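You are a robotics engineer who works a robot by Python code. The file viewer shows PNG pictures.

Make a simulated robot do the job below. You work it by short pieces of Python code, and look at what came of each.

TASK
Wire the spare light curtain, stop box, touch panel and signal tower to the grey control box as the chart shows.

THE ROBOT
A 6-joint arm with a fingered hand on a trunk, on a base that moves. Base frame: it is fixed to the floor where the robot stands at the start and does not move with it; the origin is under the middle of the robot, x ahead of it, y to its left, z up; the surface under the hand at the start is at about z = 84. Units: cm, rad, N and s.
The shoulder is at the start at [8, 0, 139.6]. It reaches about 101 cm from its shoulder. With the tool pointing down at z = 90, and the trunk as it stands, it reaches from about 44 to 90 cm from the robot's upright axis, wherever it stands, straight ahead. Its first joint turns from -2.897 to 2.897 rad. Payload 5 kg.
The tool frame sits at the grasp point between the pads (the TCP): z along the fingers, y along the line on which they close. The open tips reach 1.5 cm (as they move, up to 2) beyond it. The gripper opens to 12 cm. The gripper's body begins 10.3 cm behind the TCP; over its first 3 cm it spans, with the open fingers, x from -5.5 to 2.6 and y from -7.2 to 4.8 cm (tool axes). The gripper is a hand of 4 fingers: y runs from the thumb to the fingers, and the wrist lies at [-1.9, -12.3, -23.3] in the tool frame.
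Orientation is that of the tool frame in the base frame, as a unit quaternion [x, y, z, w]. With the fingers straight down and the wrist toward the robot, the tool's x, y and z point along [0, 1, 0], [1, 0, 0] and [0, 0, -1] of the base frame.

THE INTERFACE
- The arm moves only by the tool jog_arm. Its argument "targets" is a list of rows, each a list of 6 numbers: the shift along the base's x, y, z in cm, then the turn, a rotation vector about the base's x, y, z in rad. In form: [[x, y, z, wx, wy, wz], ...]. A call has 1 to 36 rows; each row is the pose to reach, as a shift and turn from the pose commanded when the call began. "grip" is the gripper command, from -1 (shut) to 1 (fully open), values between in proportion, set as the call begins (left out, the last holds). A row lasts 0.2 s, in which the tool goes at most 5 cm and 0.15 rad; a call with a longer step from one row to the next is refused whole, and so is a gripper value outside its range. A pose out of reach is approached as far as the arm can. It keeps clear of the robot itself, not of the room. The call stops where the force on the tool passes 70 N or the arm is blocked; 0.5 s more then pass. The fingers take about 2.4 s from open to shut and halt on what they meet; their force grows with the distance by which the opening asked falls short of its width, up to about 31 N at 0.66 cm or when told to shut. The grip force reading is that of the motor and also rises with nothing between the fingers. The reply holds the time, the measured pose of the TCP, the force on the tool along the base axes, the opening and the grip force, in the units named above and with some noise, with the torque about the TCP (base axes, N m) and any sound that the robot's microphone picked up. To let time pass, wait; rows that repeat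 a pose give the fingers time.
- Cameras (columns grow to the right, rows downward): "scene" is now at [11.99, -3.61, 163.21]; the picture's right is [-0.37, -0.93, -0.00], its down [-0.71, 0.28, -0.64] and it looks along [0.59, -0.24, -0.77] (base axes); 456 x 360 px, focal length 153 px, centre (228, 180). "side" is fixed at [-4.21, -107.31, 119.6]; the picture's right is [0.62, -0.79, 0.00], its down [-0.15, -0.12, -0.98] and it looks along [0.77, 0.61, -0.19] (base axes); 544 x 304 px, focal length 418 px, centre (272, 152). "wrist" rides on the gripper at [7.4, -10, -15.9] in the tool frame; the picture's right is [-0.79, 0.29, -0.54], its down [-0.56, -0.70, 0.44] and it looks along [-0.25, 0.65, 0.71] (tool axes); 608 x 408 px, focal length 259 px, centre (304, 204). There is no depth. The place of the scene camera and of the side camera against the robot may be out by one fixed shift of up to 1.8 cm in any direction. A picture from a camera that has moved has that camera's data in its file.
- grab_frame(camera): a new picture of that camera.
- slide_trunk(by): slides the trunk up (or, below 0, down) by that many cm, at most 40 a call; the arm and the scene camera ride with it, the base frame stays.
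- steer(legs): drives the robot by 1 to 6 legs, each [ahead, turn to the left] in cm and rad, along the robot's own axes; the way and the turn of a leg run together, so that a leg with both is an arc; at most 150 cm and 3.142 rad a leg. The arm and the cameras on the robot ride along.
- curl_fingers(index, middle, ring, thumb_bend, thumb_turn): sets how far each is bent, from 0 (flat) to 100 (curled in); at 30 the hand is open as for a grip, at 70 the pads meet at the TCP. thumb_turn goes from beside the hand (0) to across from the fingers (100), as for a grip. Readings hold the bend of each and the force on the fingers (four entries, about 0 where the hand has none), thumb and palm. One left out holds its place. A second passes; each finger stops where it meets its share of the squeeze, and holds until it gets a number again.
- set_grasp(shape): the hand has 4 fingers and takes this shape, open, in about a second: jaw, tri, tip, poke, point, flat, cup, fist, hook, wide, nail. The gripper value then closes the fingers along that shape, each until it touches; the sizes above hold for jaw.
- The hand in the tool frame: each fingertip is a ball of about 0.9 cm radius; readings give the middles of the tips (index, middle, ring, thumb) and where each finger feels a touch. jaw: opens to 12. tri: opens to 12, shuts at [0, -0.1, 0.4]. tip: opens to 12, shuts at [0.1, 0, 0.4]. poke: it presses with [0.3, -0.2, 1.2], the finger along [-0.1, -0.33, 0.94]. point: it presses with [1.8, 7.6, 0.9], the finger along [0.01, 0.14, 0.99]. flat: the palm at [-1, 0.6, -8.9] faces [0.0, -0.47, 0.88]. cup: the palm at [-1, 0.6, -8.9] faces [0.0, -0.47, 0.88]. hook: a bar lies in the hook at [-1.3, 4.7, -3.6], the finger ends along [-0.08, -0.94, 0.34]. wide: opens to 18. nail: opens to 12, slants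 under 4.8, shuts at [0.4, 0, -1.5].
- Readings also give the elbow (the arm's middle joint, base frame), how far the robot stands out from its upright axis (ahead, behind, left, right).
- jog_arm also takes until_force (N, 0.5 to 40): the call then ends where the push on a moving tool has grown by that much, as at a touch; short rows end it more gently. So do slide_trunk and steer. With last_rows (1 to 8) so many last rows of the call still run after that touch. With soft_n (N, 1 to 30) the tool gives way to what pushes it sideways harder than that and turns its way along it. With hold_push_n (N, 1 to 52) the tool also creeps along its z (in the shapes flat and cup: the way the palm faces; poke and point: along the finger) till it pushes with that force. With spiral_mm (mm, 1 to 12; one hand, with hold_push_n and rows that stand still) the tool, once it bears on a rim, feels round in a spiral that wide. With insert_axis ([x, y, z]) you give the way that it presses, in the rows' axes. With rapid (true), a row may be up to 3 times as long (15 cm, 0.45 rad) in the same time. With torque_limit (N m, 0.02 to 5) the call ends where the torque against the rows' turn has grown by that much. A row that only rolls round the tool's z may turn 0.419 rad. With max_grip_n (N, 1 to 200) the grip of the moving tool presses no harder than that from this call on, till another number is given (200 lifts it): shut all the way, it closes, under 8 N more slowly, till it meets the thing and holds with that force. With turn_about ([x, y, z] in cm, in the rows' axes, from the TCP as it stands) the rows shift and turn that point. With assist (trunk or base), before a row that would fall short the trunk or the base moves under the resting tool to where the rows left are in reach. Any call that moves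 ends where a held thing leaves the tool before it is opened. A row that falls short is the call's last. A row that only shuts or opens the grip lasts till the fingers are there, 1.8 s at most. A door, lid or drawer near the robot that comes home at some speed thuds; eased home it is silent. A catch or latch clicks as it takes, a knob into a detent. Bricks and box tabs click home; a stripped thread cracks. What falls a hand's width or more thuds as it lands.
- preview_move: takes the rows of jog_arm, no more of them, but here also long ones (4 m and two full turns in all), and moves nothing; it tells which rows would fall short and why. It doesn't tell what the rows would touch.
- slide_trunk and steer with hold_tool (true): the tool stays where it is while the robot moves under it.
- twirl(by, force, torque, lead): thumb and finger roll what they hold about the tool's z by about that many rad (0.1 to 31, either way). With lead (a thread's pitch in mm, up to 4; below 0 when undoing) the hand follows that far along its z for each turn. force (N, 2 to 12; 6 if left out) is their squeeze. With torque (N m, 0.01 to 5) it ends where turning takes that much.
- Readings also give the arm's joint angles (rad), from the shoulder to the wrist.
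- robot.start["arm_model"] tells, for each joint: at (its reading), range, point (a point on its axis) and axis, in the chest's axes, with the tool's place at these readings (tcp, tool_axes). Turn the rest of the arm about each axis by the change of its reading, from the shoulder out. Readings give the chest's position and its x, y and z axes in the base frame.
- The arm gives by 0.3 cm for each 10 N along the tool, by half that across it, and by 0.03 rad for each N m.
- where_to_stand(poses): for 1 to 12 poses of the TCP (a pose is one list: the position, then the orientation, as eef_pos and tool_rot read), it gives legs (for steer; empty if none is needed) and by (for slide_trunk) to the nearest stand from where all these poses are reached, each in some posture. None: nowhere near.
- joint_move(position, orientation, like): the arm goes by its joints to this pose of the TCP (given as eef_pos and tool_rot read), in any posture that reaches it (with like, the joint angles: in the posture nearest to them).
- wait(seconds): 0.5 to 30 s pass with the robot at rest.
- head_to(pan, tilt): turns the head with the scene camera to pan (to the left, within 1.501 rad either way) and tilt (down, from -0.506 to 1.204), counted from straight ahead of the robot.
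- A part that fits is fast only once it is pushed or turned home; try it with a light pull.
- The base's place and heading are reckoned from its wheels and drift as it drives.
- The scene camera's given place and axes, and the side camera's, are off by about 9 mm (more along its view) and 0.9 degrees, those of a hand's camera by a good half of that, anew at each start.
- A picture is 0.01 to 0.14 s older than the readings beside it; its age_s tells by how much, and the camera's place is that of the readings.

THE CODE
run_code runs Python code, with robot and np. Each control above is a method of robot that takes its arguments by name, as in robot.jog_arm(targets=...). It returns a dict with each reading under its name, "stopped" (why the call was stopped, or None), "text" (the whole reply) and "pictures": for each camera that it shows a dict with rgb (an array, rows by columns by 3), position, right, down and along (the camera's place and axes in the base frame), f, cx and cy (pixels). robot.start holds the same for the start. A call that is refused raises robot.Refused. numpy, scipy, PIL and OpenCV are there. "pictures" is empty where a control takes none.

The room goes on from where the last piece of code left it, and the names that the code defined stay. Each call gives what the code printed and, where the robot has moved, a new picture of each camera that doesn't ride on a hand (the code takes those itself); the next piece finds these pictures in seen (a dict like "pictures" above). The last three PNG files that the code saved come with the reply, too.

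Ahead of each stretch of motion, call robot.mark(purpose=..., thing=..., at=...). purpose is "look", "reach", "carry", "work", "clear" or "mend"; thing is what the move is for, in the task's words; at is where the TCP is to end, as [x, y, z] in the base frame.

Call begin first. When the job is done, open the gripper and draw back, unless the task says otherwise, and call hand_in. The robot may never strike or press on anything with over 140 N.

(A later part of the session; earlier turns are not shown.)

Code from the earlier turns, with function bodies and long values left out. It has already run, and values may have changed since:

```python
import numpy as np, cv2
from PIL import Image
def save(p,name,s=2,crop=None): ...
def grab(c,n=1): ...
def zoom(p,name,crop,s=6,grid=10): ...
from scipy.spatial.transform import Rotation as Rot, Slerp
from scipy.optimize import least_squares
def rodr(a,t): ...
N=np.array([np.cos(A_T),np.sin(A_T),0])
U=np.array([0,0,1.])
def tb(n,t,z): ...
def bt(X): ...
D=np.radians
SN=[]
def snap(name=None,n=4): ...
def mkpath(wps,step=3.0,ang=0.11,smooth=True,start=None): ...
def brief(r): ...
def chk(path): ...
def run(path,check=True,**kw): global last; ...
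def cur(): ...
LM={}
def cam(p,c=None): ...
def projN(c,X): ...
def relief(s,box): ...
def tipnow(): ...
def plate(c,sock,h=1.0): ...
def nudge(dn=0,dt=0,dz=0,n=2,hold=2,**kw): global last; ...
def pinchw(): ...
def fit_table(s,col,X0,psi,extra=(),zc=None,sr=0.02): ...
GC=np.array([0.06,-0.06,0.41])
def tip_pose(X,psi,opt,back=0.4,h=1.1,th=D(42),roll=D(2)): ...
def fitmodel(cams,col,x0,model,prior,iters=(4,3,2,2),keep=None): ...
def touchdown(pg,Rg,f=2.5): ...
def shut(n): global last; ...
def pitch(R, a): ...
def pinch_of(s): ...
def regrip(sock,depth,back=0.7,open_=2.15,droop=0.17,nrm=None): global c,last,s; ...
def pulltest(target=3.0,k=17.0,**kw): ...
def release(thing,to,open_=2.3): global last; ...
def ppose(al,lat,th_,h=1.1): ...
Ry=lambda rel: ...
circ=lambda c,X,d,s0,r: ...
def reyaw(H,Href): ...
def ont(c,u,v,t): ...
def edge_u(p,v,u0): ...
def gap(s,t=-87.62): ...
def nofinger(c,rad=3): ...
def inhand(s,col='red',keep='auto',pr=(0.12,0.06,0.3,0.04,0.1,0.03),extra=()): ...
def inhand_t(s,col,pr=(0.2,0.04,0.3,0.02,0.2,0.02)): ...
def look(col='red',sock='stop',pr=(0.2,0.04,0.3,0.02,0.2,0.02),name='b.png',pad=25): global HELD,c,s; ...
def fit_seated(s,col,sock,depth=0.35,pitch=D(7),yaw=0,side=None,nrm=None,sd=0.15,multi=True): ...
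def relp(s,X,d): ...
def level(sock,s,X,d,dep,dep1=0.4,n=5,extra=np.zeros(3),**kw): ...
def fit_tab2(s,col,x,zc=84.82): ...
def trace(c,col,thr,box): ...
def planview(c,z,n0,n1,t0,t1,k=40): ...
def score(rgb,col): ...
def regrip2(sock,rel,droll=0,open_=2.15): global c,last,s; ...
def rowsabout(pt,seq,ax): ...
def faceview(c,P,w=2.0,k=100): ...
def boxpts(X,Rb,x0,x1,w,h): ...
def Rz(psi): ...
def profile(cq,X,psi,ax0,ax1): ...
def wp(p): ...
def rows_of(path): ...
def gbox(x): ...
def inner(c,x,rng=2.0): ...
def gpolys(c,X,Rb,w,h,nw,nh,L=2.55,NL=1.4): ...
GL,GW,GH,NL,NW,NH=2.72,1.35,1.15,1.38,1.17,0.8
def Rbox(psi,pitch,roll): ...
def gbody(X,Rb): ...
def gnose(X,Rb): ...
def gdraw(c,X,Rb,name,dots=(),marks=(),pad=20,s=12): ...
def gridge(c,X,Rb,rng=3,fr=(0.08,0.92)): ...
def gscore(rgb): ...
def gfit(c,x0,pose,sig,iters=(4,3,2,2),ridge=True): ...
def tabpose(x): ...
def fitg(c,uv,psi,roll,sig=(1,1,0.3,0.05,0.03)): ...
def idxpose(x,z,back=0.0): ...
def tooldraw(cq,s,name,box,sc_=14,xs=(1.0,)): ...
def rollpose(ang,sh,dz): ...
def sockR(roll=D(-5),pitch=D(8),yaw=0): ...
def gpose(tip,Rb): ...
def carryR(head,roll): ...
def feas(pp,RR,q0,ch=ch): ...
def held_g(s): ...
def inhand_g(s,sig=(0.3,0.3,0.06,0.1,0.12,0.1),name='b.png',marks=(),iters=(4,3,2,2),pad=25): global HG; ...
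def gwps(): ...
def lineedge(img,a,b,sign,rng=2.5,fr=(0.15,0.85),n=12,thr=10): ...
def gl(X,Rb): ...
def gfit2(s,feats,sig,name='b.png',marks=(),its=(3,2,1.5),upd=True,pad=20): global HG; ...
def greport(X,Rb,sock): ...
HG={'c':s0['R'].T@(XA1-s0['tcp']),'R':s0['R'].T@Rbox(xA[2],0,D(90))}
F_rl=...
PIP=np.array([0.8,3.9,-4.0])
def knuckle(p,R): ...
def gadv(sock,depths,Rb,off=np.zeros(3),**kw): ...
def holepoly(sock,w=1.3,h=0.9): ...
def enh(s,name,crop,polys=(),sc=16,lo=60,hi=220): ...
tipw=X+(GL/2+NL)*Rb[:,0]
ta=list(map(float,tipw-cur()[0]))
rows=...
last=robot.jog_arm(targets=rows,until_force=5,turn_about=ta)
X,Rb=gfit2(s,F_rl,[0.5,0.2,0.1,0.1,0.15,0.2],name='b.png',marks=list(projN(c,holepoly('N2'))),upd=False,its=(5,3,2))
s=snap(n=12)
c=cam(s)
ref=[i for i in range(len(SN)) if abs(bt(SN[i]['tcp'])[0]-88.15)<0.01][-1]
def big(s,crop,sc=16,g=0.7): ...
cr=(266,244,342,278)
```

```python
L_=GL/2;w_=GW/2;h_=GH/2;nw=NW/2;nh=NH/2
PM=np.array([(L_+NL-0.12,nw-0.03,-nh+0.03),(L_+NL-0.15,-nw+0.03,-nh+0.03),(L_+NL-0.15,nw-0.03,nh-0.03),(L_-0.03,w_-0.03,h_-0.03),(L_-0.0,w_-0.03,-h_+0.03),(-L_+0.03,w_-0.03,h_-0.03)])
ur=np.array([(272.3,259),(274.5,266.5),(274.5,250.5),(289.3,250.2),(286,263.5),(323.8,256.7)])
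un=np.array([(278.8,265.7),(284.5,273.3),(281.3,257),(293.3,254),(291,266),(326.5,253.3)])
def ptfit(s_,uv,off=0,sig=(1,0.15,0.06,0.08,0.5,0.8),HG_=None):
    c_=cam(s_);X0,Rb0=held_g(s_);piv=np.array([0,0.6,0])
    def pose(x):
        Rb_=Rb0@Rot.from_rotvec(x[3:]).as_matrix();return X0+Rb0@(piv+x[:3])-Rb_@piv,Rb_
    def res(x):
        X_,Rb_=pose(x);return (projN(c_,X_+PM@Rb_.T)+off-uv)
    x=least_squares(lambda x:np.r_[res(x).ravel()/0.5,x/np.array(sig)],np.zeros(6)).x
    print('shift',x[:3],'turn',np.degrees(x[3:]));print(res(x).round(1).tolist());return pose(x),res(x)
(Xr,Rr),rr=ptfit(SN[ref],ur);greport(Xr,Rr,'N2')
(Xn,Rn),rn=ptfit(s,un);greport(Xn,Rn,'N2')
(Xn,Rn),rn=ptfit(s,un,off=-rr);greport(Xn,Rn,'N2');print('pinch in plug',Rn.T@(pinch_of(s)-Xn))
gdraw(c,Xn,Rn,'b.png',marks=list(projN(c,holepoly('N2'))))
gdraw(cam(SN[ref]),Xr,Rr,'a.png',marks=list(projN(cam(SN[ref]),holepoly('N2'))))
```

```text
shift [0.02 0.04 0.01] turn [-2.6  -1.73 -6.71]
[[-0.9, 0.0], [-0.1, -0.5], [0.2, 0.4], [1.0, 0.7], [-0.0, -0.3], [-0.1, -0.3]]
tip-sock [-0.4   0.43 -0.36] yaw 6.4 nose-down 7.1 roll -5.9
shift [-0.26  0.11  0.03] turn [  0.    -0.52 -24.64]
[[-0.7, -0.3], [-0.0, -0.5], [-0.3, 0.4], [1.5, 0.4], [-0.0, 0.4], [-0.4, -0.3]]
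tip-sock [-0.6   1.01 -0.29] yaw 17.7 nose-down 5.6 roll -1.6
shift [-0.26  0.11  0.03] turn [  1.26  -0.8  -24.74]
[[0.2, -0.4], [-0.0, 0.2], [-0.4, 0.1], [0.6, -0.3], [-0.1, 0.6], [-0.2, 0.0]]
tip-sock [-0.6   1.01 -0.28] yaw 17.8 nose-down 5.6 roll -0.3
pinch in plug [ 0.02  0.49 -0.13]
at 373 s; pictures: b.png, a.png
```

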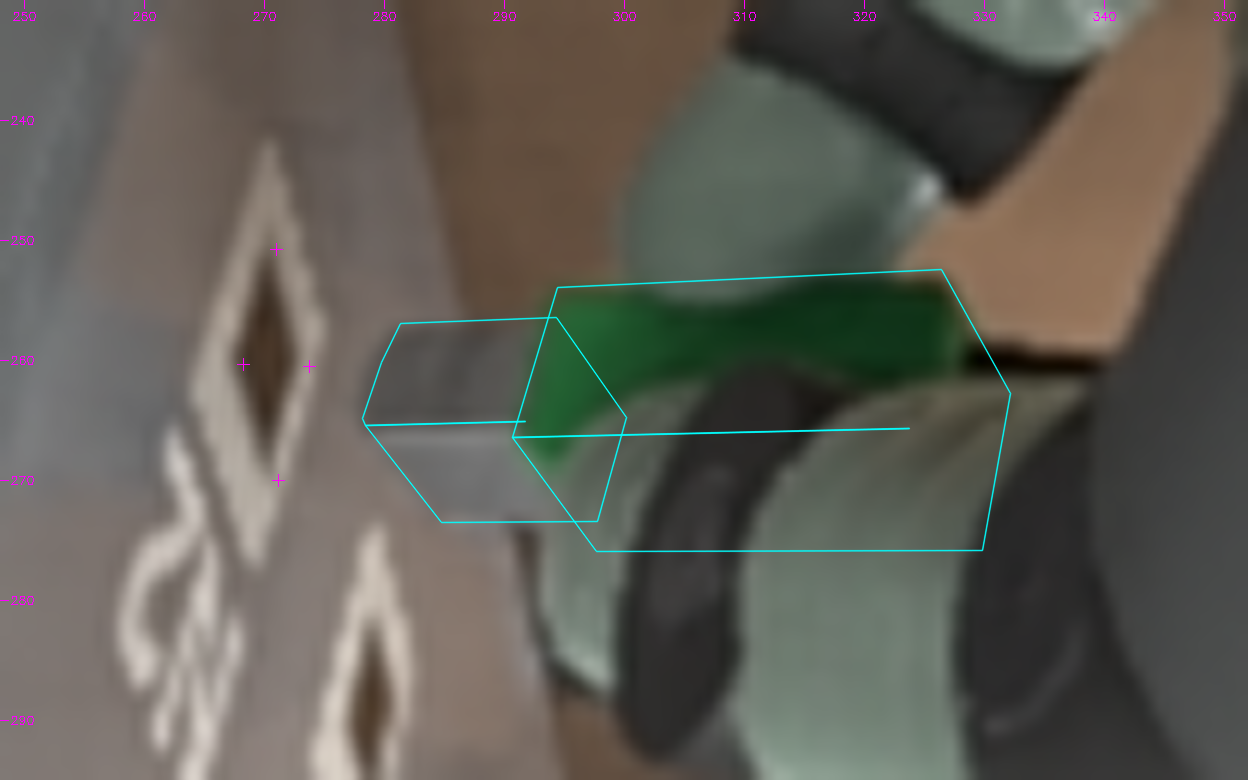

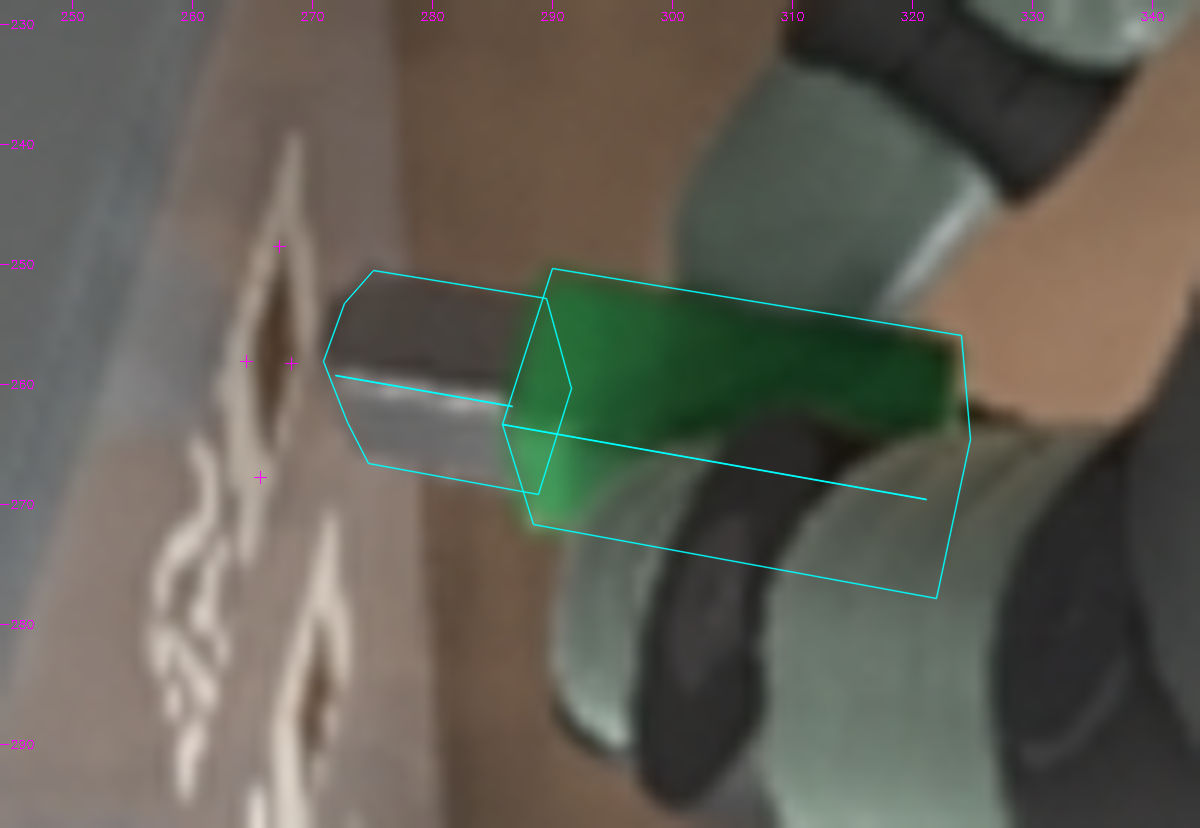

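```python
(Xn,Rn),rn=ptfit(s,un,off=-rr*0.7,sig=(1,0.15,0.06,0.04,0.04,0.8));greport(Xn,Rn,'N2')
HG_old=dict(HG)
HG={'c':s['R'].T@(Xn-s['tcp']),'R':s['R'].T@Rn};print(HG)
p,R=cur();print('knuckle now',knuckle(p,R))
for ro,pi in ((-3,4),(-4,4),(-3,5),(-2,3)):
    pg,Rg=gpose(LM['N2']+1.38*N,sockR(D(ro),D(pi)));print(ro,pi,bt(pg),knuckle(pg,Rg))
Rb1=sockR(D(-3),D(4.5))
pg,Rg=gpose(LM['N2']-0.55*N,Rb1);pe,Re=gpose(LM['N2']+1.5*N,Rb1)
print(chk(mkpath([(pg,Rg),(pe,Re)],1,0.05)))
```

```text
shift [-0.26  0.11  0.03] turn [  0.51  -0.52 -24.59]
[[-0.1, -0.3], [-0.0, -0.1], [-0.4, 0.2], [0.8, -0.1], [-0.0, 0.6], [-0.3, -0.1]]
tip-sock [-0.6   1.01 -0.29] yaw 17.7 nose-down 5.5 roll -1.1
{'c': array([-0.38,  0.04,  0.65]), 'R': array([[ 0.54,  0.84,  0.05],
       [-0.06, -0.02,  1.  ],
       [ 0.84, -0.54,  0.04]])}
knuckle now -0.3266223962703947
-3 4 [ 90.04 -49.77  88.44] -0.09256412423802374
-4 4 [ 90.05 -49.77  88.45] -0.02911386786756509
-3 5 [ 90.05 -49.77  88.49] 0.02127705520004497
-2 3 [ 90.04 -49.77  88.37] -0.26791240571486696
every row is in reach
at 373 s; pictures: scene, side
```

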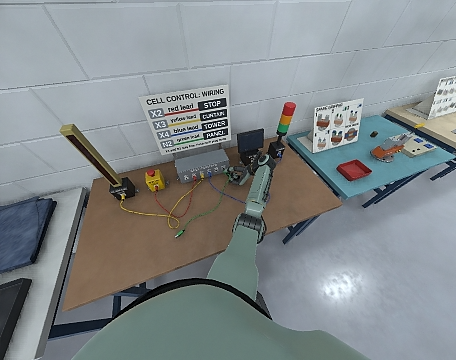

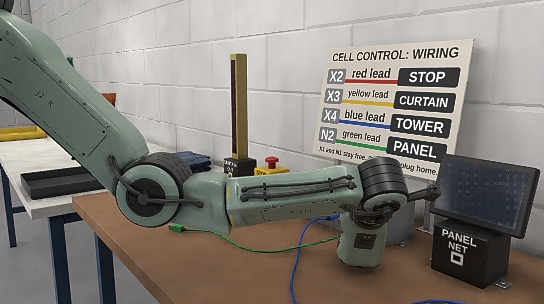

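```python
Rb1=sockR(D(-2),D(3.5))
pg,Rg=gpose(LM['N2']-0.45*N,Rb1)
robot.mark(purpose="mend",thing="green lead's plug into N2",at=list(map(float,pg)))
pa=mkpath([(pg,Rg)],0.4,0.05);run(pa+[pa[-1]],max_grip_n=8)
s=snap(n=6);c=cam(s)
Xn,Rn=held_g(s);greport(Xn,Rn,'N2')
gdraw(c,Xn,Rn,'b.png',marks=list(projN(c,holepoly('N2'))))
Image.fromarray(big(s,(256,236,336,286))).save('a.png')
```

```text
t 374.9 stopped None tcp(tab) [ 88.07 -49.74  88.4 ] F(tab) [ 0.3  -0.33 -0.7 ] M [-0.01, 0.05, 0.02] w 0.71 gf 3.7 ff [2.4, 0.1, 0.1, 0.0, 2.4, 0.1]
    fingertips: [[0.32, 1.01, 0.46], [-1.11, -0.27, -6.45], [-3.31, -0.69, -7.27], [-0.11, -1.21, 0.3]]
    touch: [[0.2, 0.47, 0.4], -, -, [0.07, -0.65, 0.26]]
    joints allow a turn about the tool's z of: [1.047, -1.571]
tip-sock [-0.61  0.03  0.12] yaw 0.1 nose-down 3.4 roll -1.8
at 375 s; pictures: scene, side, b.png, a.png
```

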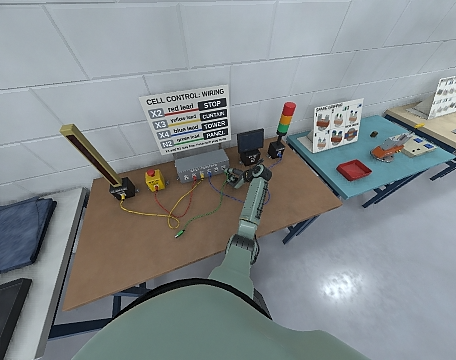

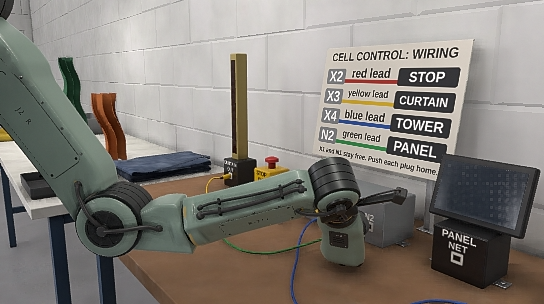

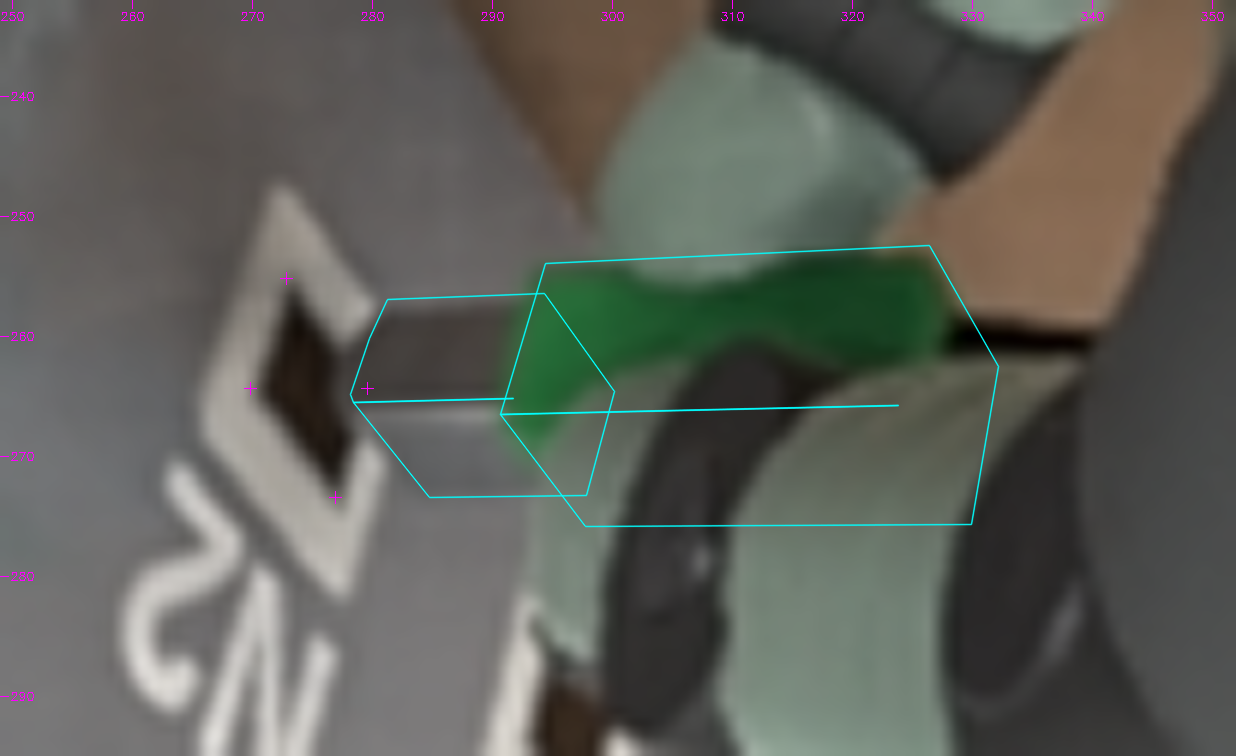

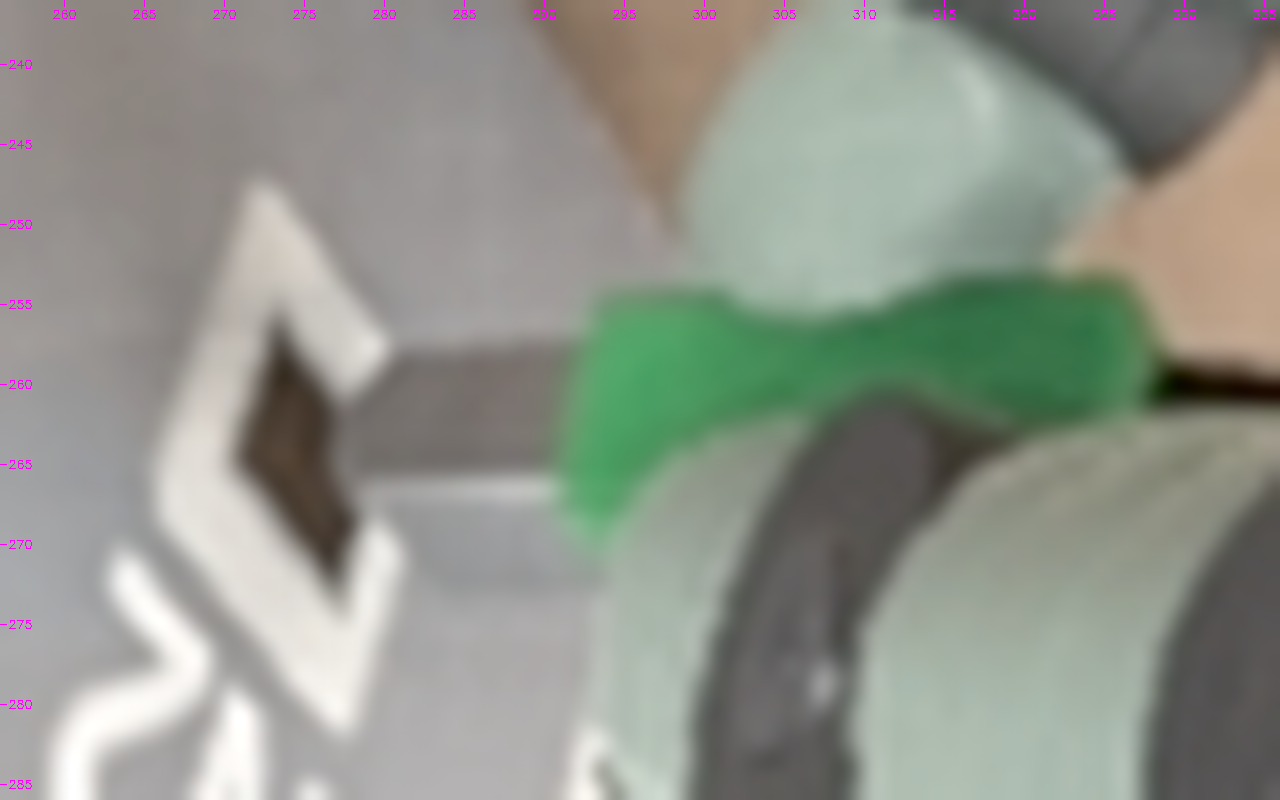

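```python
robot.mark(purpose="work",thing="green lead's plug into N2",at=list(map(float,cur()[0]+1.9*N)))
rows=[[*map(float,tb(a,-0.02,-0.11)),0,0,0] for a in (0.1,0.25,0.4,0.52,0.64,0.78,0.95,1.15,1.35,1.55)]
last=robot.jog_arm(targets=rows,until_force=1.5);brief(last)
s=snap(n=6);c=cam(s)
Xn,Rn=held_g(s);greport(Xn,Rn,'N2')
gdraw(c,Xn,Rn,'b.png',marks=list(projN(c,holepoly('N2'))))
Image.fromarray(big(s,(256,236,336,286))).save('a.png')
```

```text
t 377.1 stopped stopped in row 9: the force on the tool changed by as much as was asked; the commanded pose now lies on the row's line, as far along as the tool got tcp(tab) [ 88.82 -49.75  88.2 ] F(tab) [ 0.11  0.34 -1.2 ] M [0.02, 0.01, 0.0] w 0.34 gf 4.2 ff [2.6, 0.0, 0.0, 0.1, 2.5, 0.1]
    fingertips: [[0.19, 0.91, 0.47], [-1.09, -0.27, -6.44], [-3.35, -0.7, -7.38], [-0.19, -1.13, 0.28]]
    touch: [[0.22, 0.61, 0.52], -, -, [-0.01, -0.65, 0.33]]
    joints allow a turn about the tool's z of: [1.047, -1.571]
    stopped in row 9: the force on the tool changed by as much as was asked; the commanded pose now lies on the row's line, as far along as the tool got
tip-sock [ 0.07  0.04 -0.09] yaw 0.2 nose-down 3.6 roll -2.4
at 377 s; pictures: scene, side, b.png, a.png
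```

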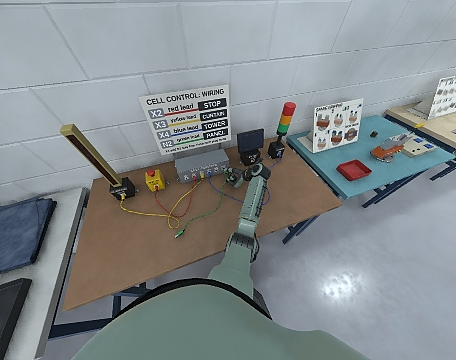

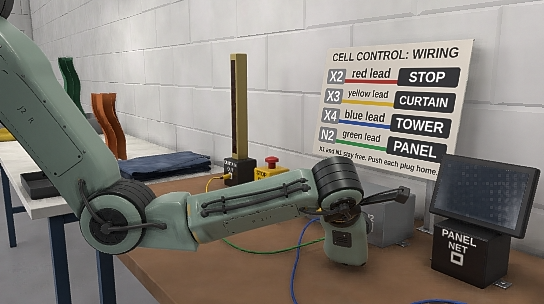

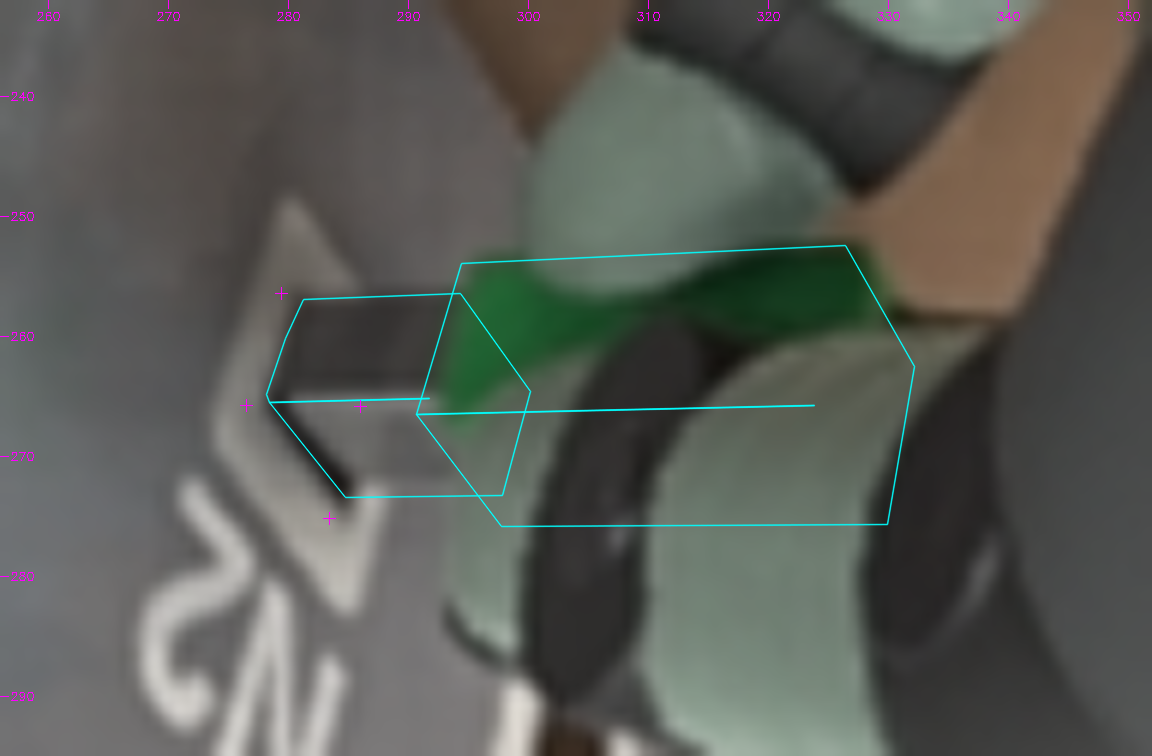

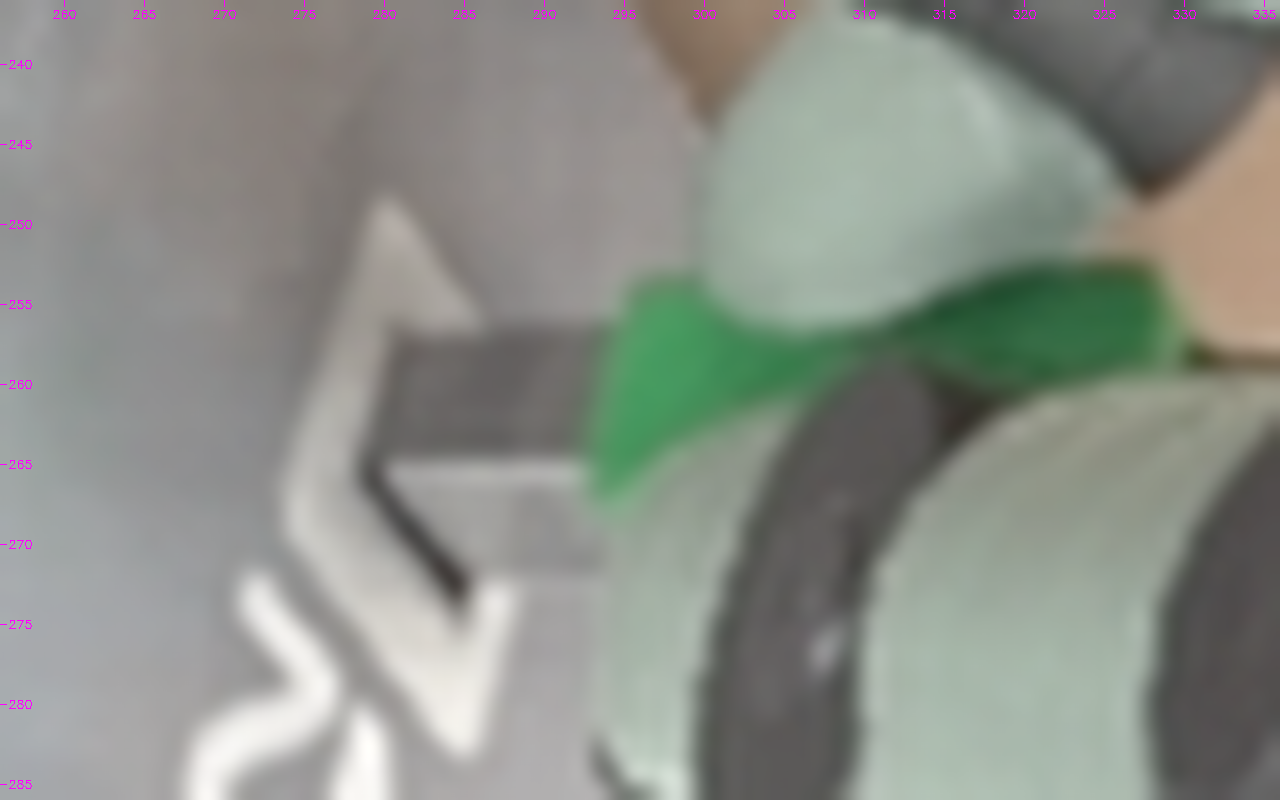

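```python
rows=[[*map(float,tb(a,0.02,b)),0,0,0] for a,b in ((-0.05,0.06),(0.0,0.09),(0.1,0.09),(0.22,0.09),(0.38,0.09),(0.55,0.09),(0.75,0.09),(0.95,0.09))]
last=robot.jog_arm(targets=rows,until_force=2.0);brief(last)
s=snap(n=6);c=cam(s)
Xn,Rn=held_g(s);greport(Xn,Rn,'N2')
Image.fromarray(big(s,(262,236,342,286))).save('a.png')
```

```text
t 378.7 stopped stopped in row 5: the force on the tool changed by as much as was asked; the commanded pose now lies on the row's line, as far along as the tool got tcp(tab) [ 88.95 -49.77  88.27] F(tab) [-1.    0.25  0.  ] M [0.02, -0.03, 0.0] w 0.29 gf 4.9 ff [3.9, 0.1, 0.0, 0.1, 3.9, 0.0]
    fingertips: [[0.29, 0.9, 0.54], [-1.07, -0.34, -6.61], [-3.26, -0.58, -7.32], [-0.19, -1.13, 0.28]]
    touch: [[0.21, 0.48, 0.43], -, -, [0.02, -0.71, 0.3]]
    joints allow a turn about the tool's z of: [1.047, -1.571]
    stopped in row 5: the force on the tool changed by as much as was asked; the commanded pose now lies on the row's line, as far along as the tool got
tip-sock [ 0.42 -0.   -0.02] yaw 0.3 nose-down 3.5 roll -2.3
at 379 s; pictures: scene, side, a.png
```

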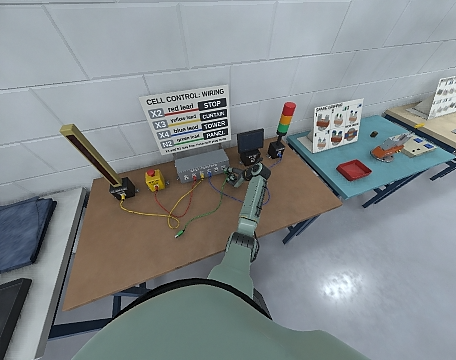

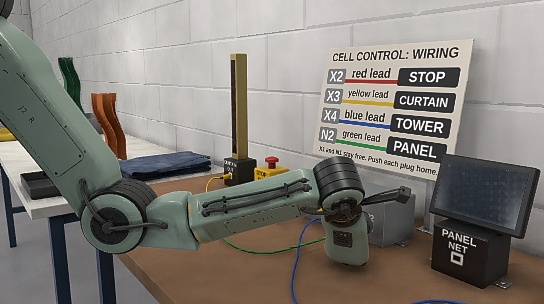

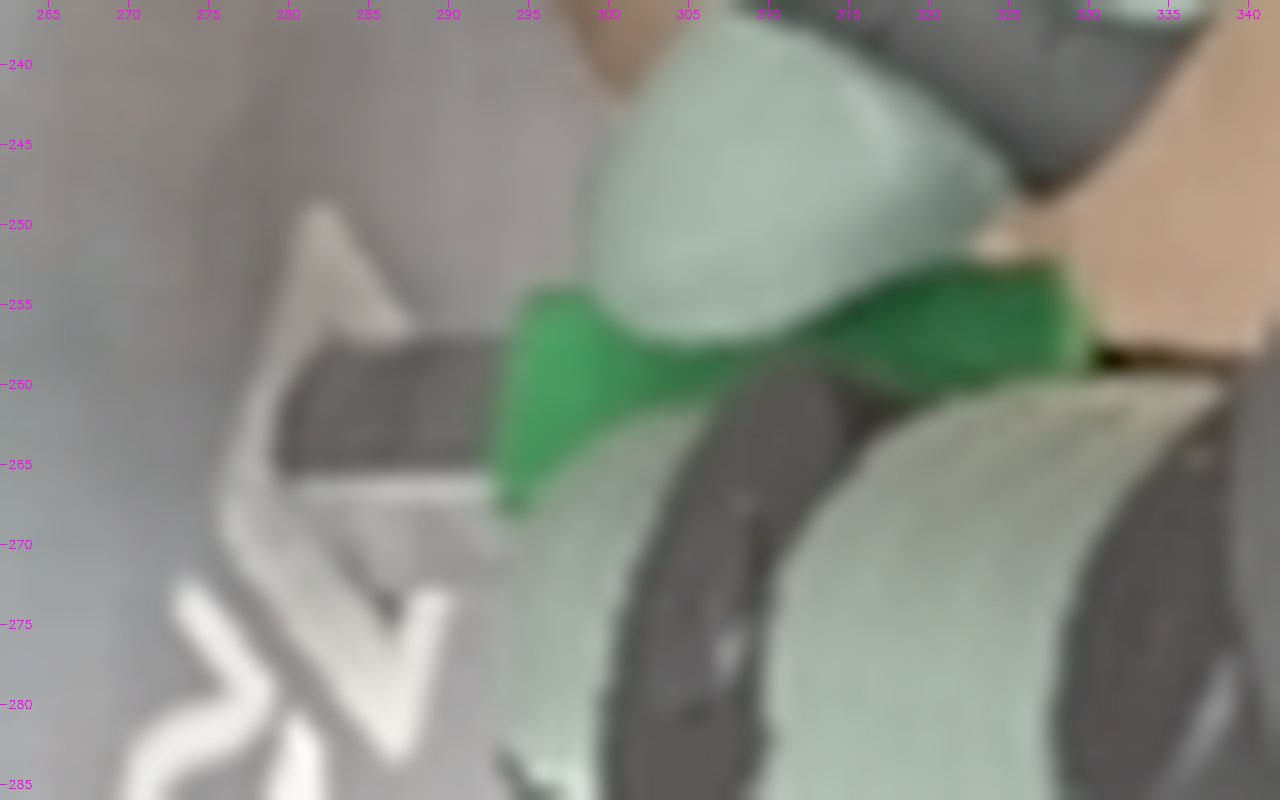

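```python
rows=[[*map(float,tb(a,t_,b)),0,0,0] for a,t_,b in ((-0.25,0.05,0),(-0.35,0.25,-0.1),(-0.3,0.4,-0.17),(-0.2,0.4,-0.17),(-0.08,0.4,-0.17),(0.05,0.4,-0.17),(0.2,0.4,-0.17),(0.38,0.4,-0.17),(0.58,0.4,-0.17),(0.8,0.4,-0.17))]
last=robot.jog_arm(targets=rows,until_force=2.2);brief(last)
s=snap(n=6);c=cam(s)
Xn,Rn=held_g(s);greport(Xn,Rn,'N2')
Image.fromarray(big(s,(262,236,342,286))).save('a.png')
```

```text
t 381.0 stopped stopped in row 9: the force on the tool changed by as much as was asked; the commanded pose now lies on the row's line, as far along as the tool got tcp(tab) [ 89.02 -49.38  88.1 ] F(tab) [-0.73  0.01  0.3 ] M [0.02, -0.02, -0.01] w 0.23 gf 5.1 ff [4.1, 0.0, 0.0, 0.0, 4.3, 0.1]
    fingertips: [[0.29, 0.9, 0.54], [-1.07, -0.34, -6.61], [-3.26, -0.58, -7.32], [-0.11, -1.07, 0.39]]
    touch: [[0.18, 0.5, 0.5], -, -, [-0.06, -0.64, 0.4]]
    joints allow a turn about the tool's z of: [1.047, -1.396]
    stopped in row 9: the force on the tool changed by as much as was asked; the commanded pose now lies on the row's line, as far along as the tool got
tip-sock [ 0.37  0.33 -0.07] yaw 0.3 nose-down 3.6 roll -2.3
at 385 s; pictures: scene, side, a.png
```

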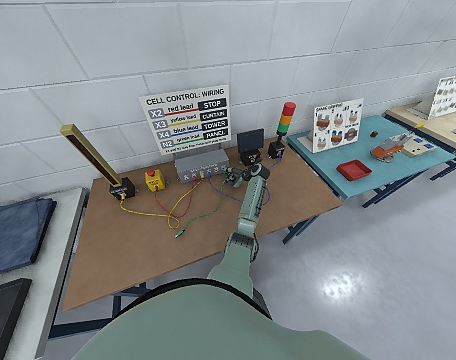

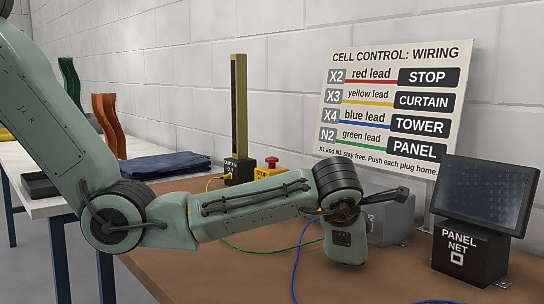

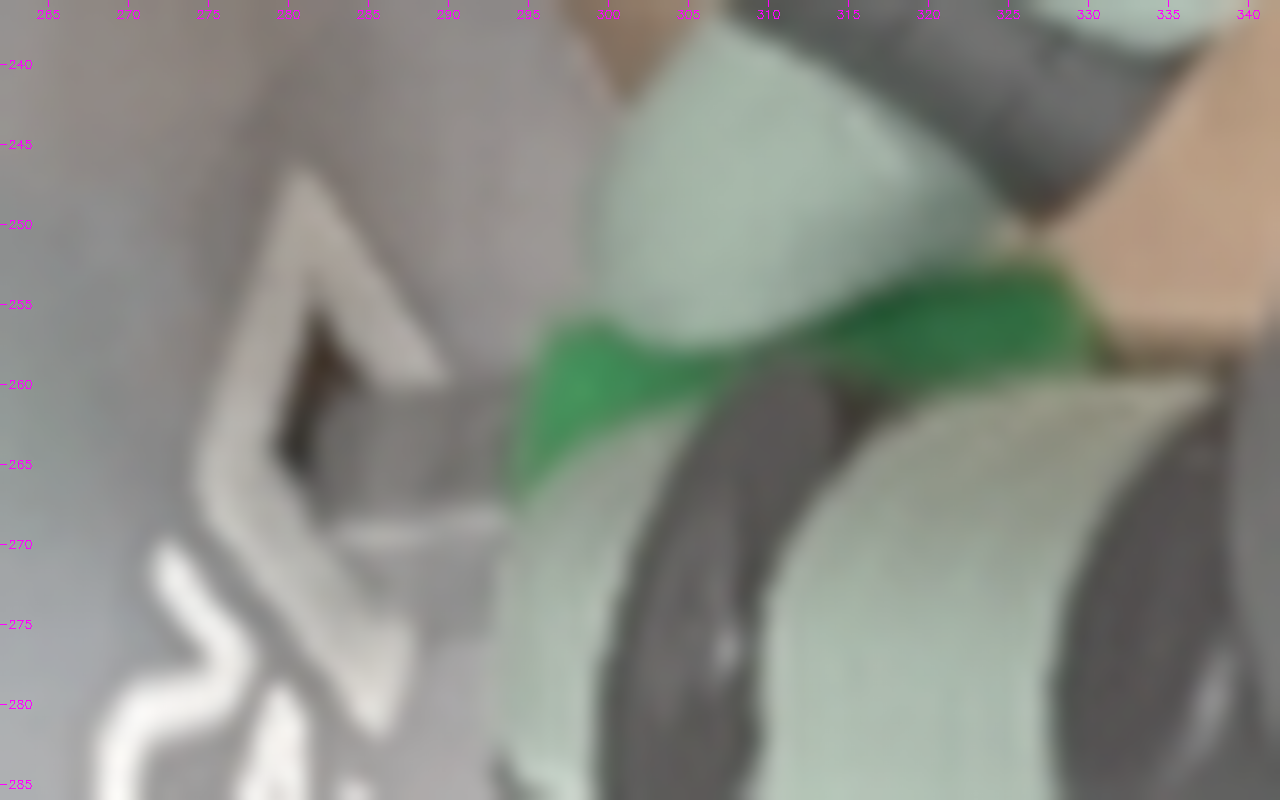

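```python
s=snap(n=1);c=cam(s)
s2=snap(n=4)
Image.fromarray(np.vstack([big(s,(262,240,342,284),12),big(s2,(262,240,342,284),12)])).save('a.png');save(s2,'b.png',2)
```

```text
at 393 s; pictures: a.png, b.png
```

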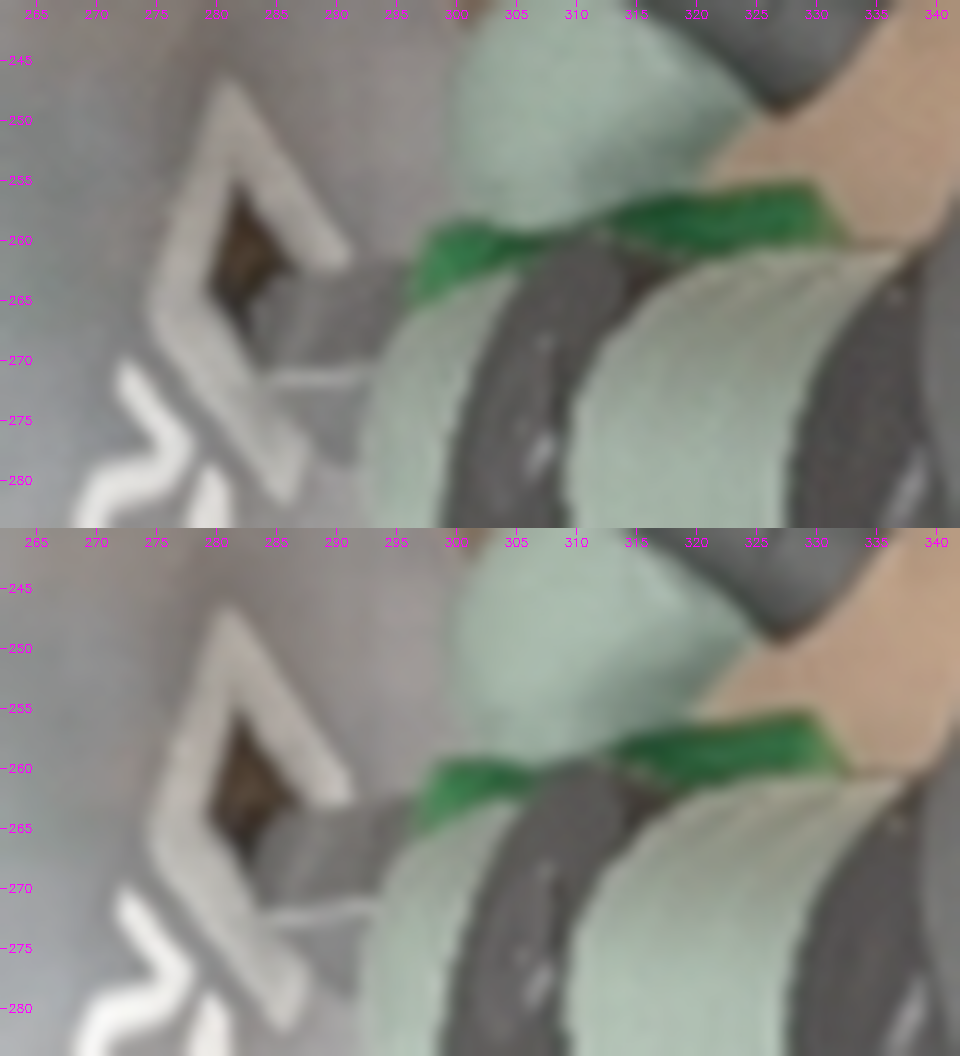

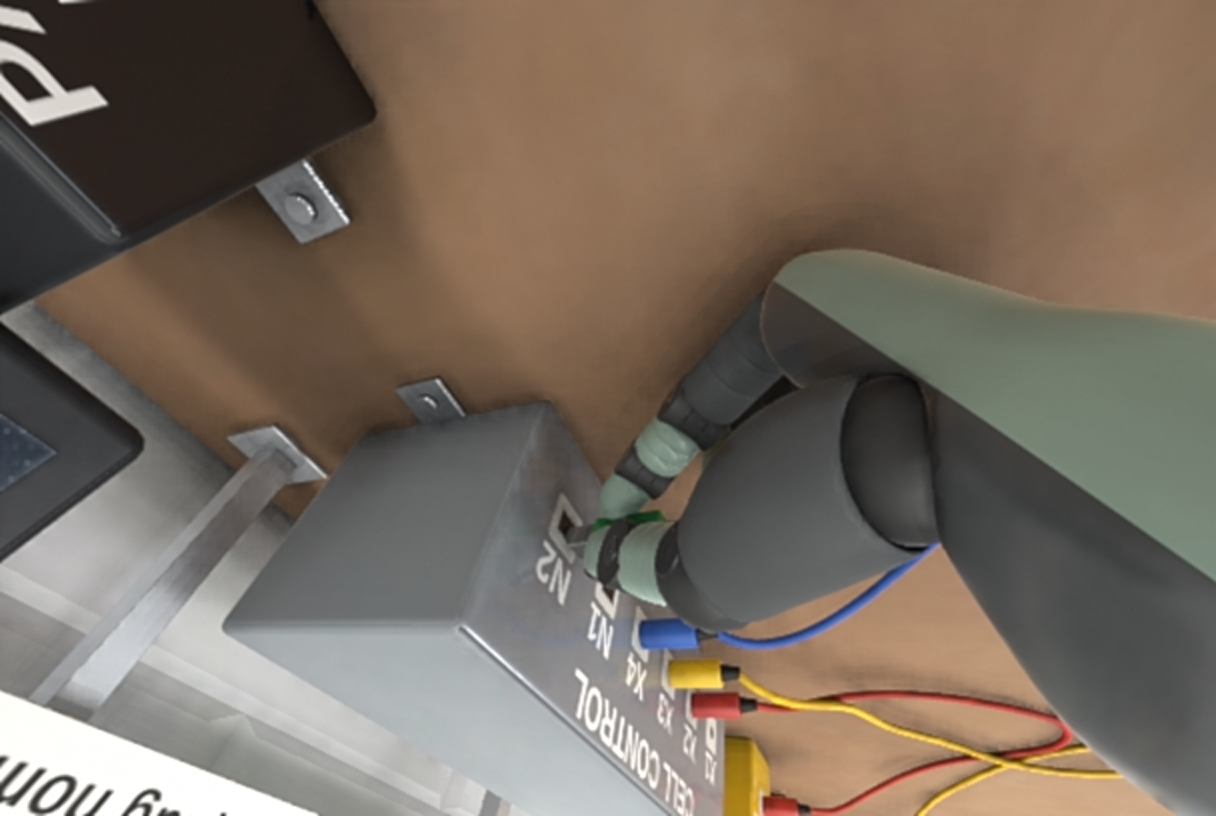

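```python
p,R=cur()
ax=np.cross(U,R[:,2]);ax/=np.linalg.norm(ax)
R1=rodr(ax,D(30))@R
p1=p-7*N;p1[2]=86.4
pm=p-3*N;pm[2]=87.9
robot.mark(purpose="mend",thing="green lead's plug: set it down to grip anew",at=list(map(float,p1)))
pa=mkpath([(pm,rodr(ax,D(14))@R),(p1,R1)],1.6,0.11)
run(pa,check=False,max_grip_n=3)
s=snap('a.png',n=1)
```

```text
t 395.6 stopped None tcp(tab) [ 82.12 -49.33  86.26] F(tab) [-0.55 -0.25 -0.7 ] M [-0.05, -0.03, 0.03] w 0.03 gf 2.4 ff [4.9, 0.0, 0.0, 0.1, 4.7, 0.1]
    fingertips: [[0.19, 1.17, 0.56], [-1.11, -0.41, -6.35], [-3.28, -0.7, -7.3], [-0.09, -1.21, 0.47]]
    touch: [[0.09, 0.41, 0.51], -, -, [-0.08, -0.79, 0.36]]
    joints allow a turn about the tool's z of: [0.175, -4.712]
at 396 s; pictures: scene, side, a.png
```

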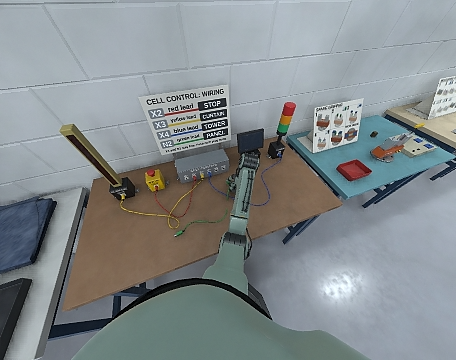

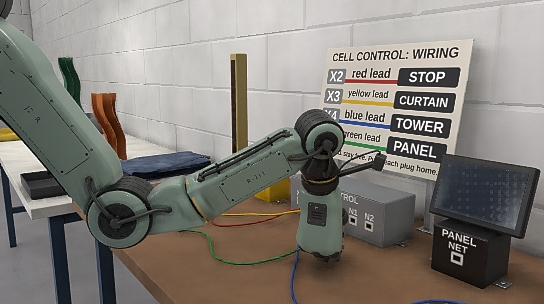

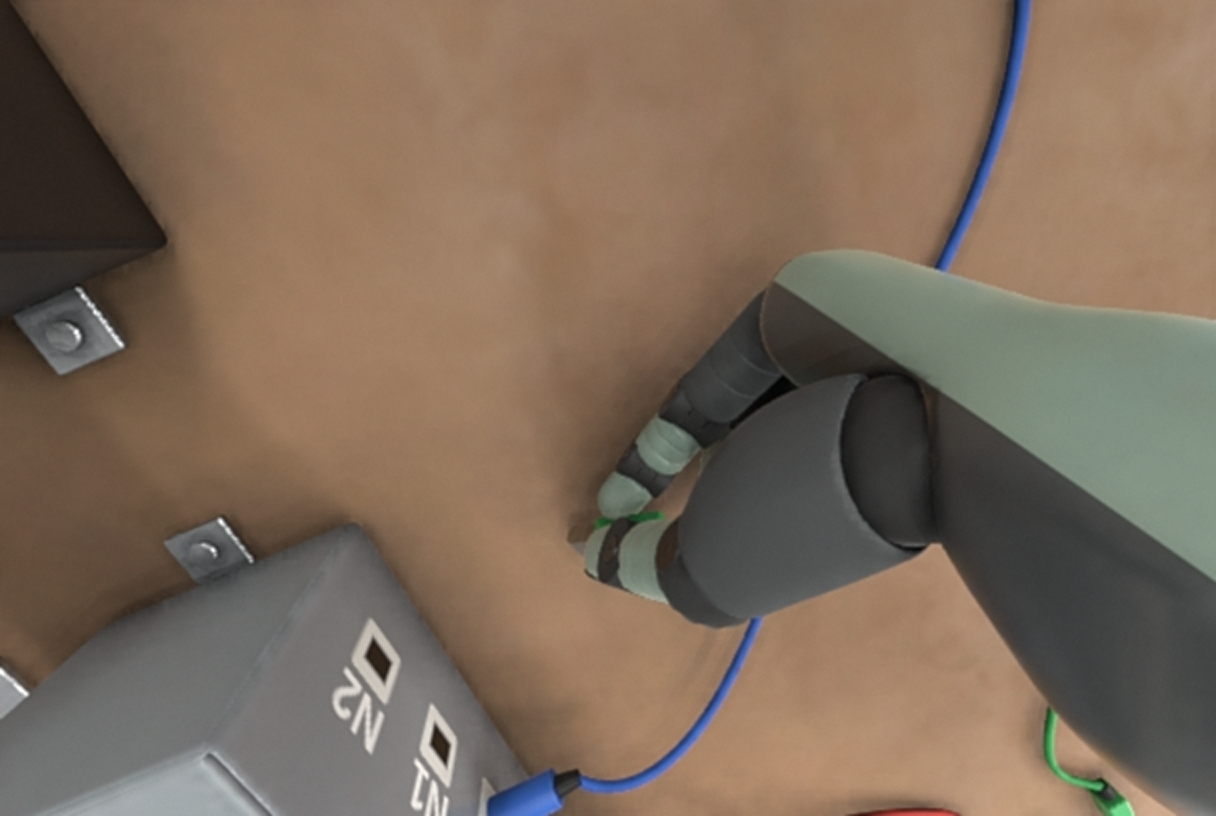

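```python
s=snap(n=4);sd=grab('side',8)
zoom(sd,'a.png',(140,205,310,275),7)
zoom(s,'b.png',(520,368,590,408),14)
zoom(SN[138],'c.png',(435,360,500,404),14)
print(PIP,GC)
```

```text
[ 0.8  3.9 -4. ] [ 0.06 -0.06  0.41]
at 396 s; pictures: a.png, b.png, c.png
```

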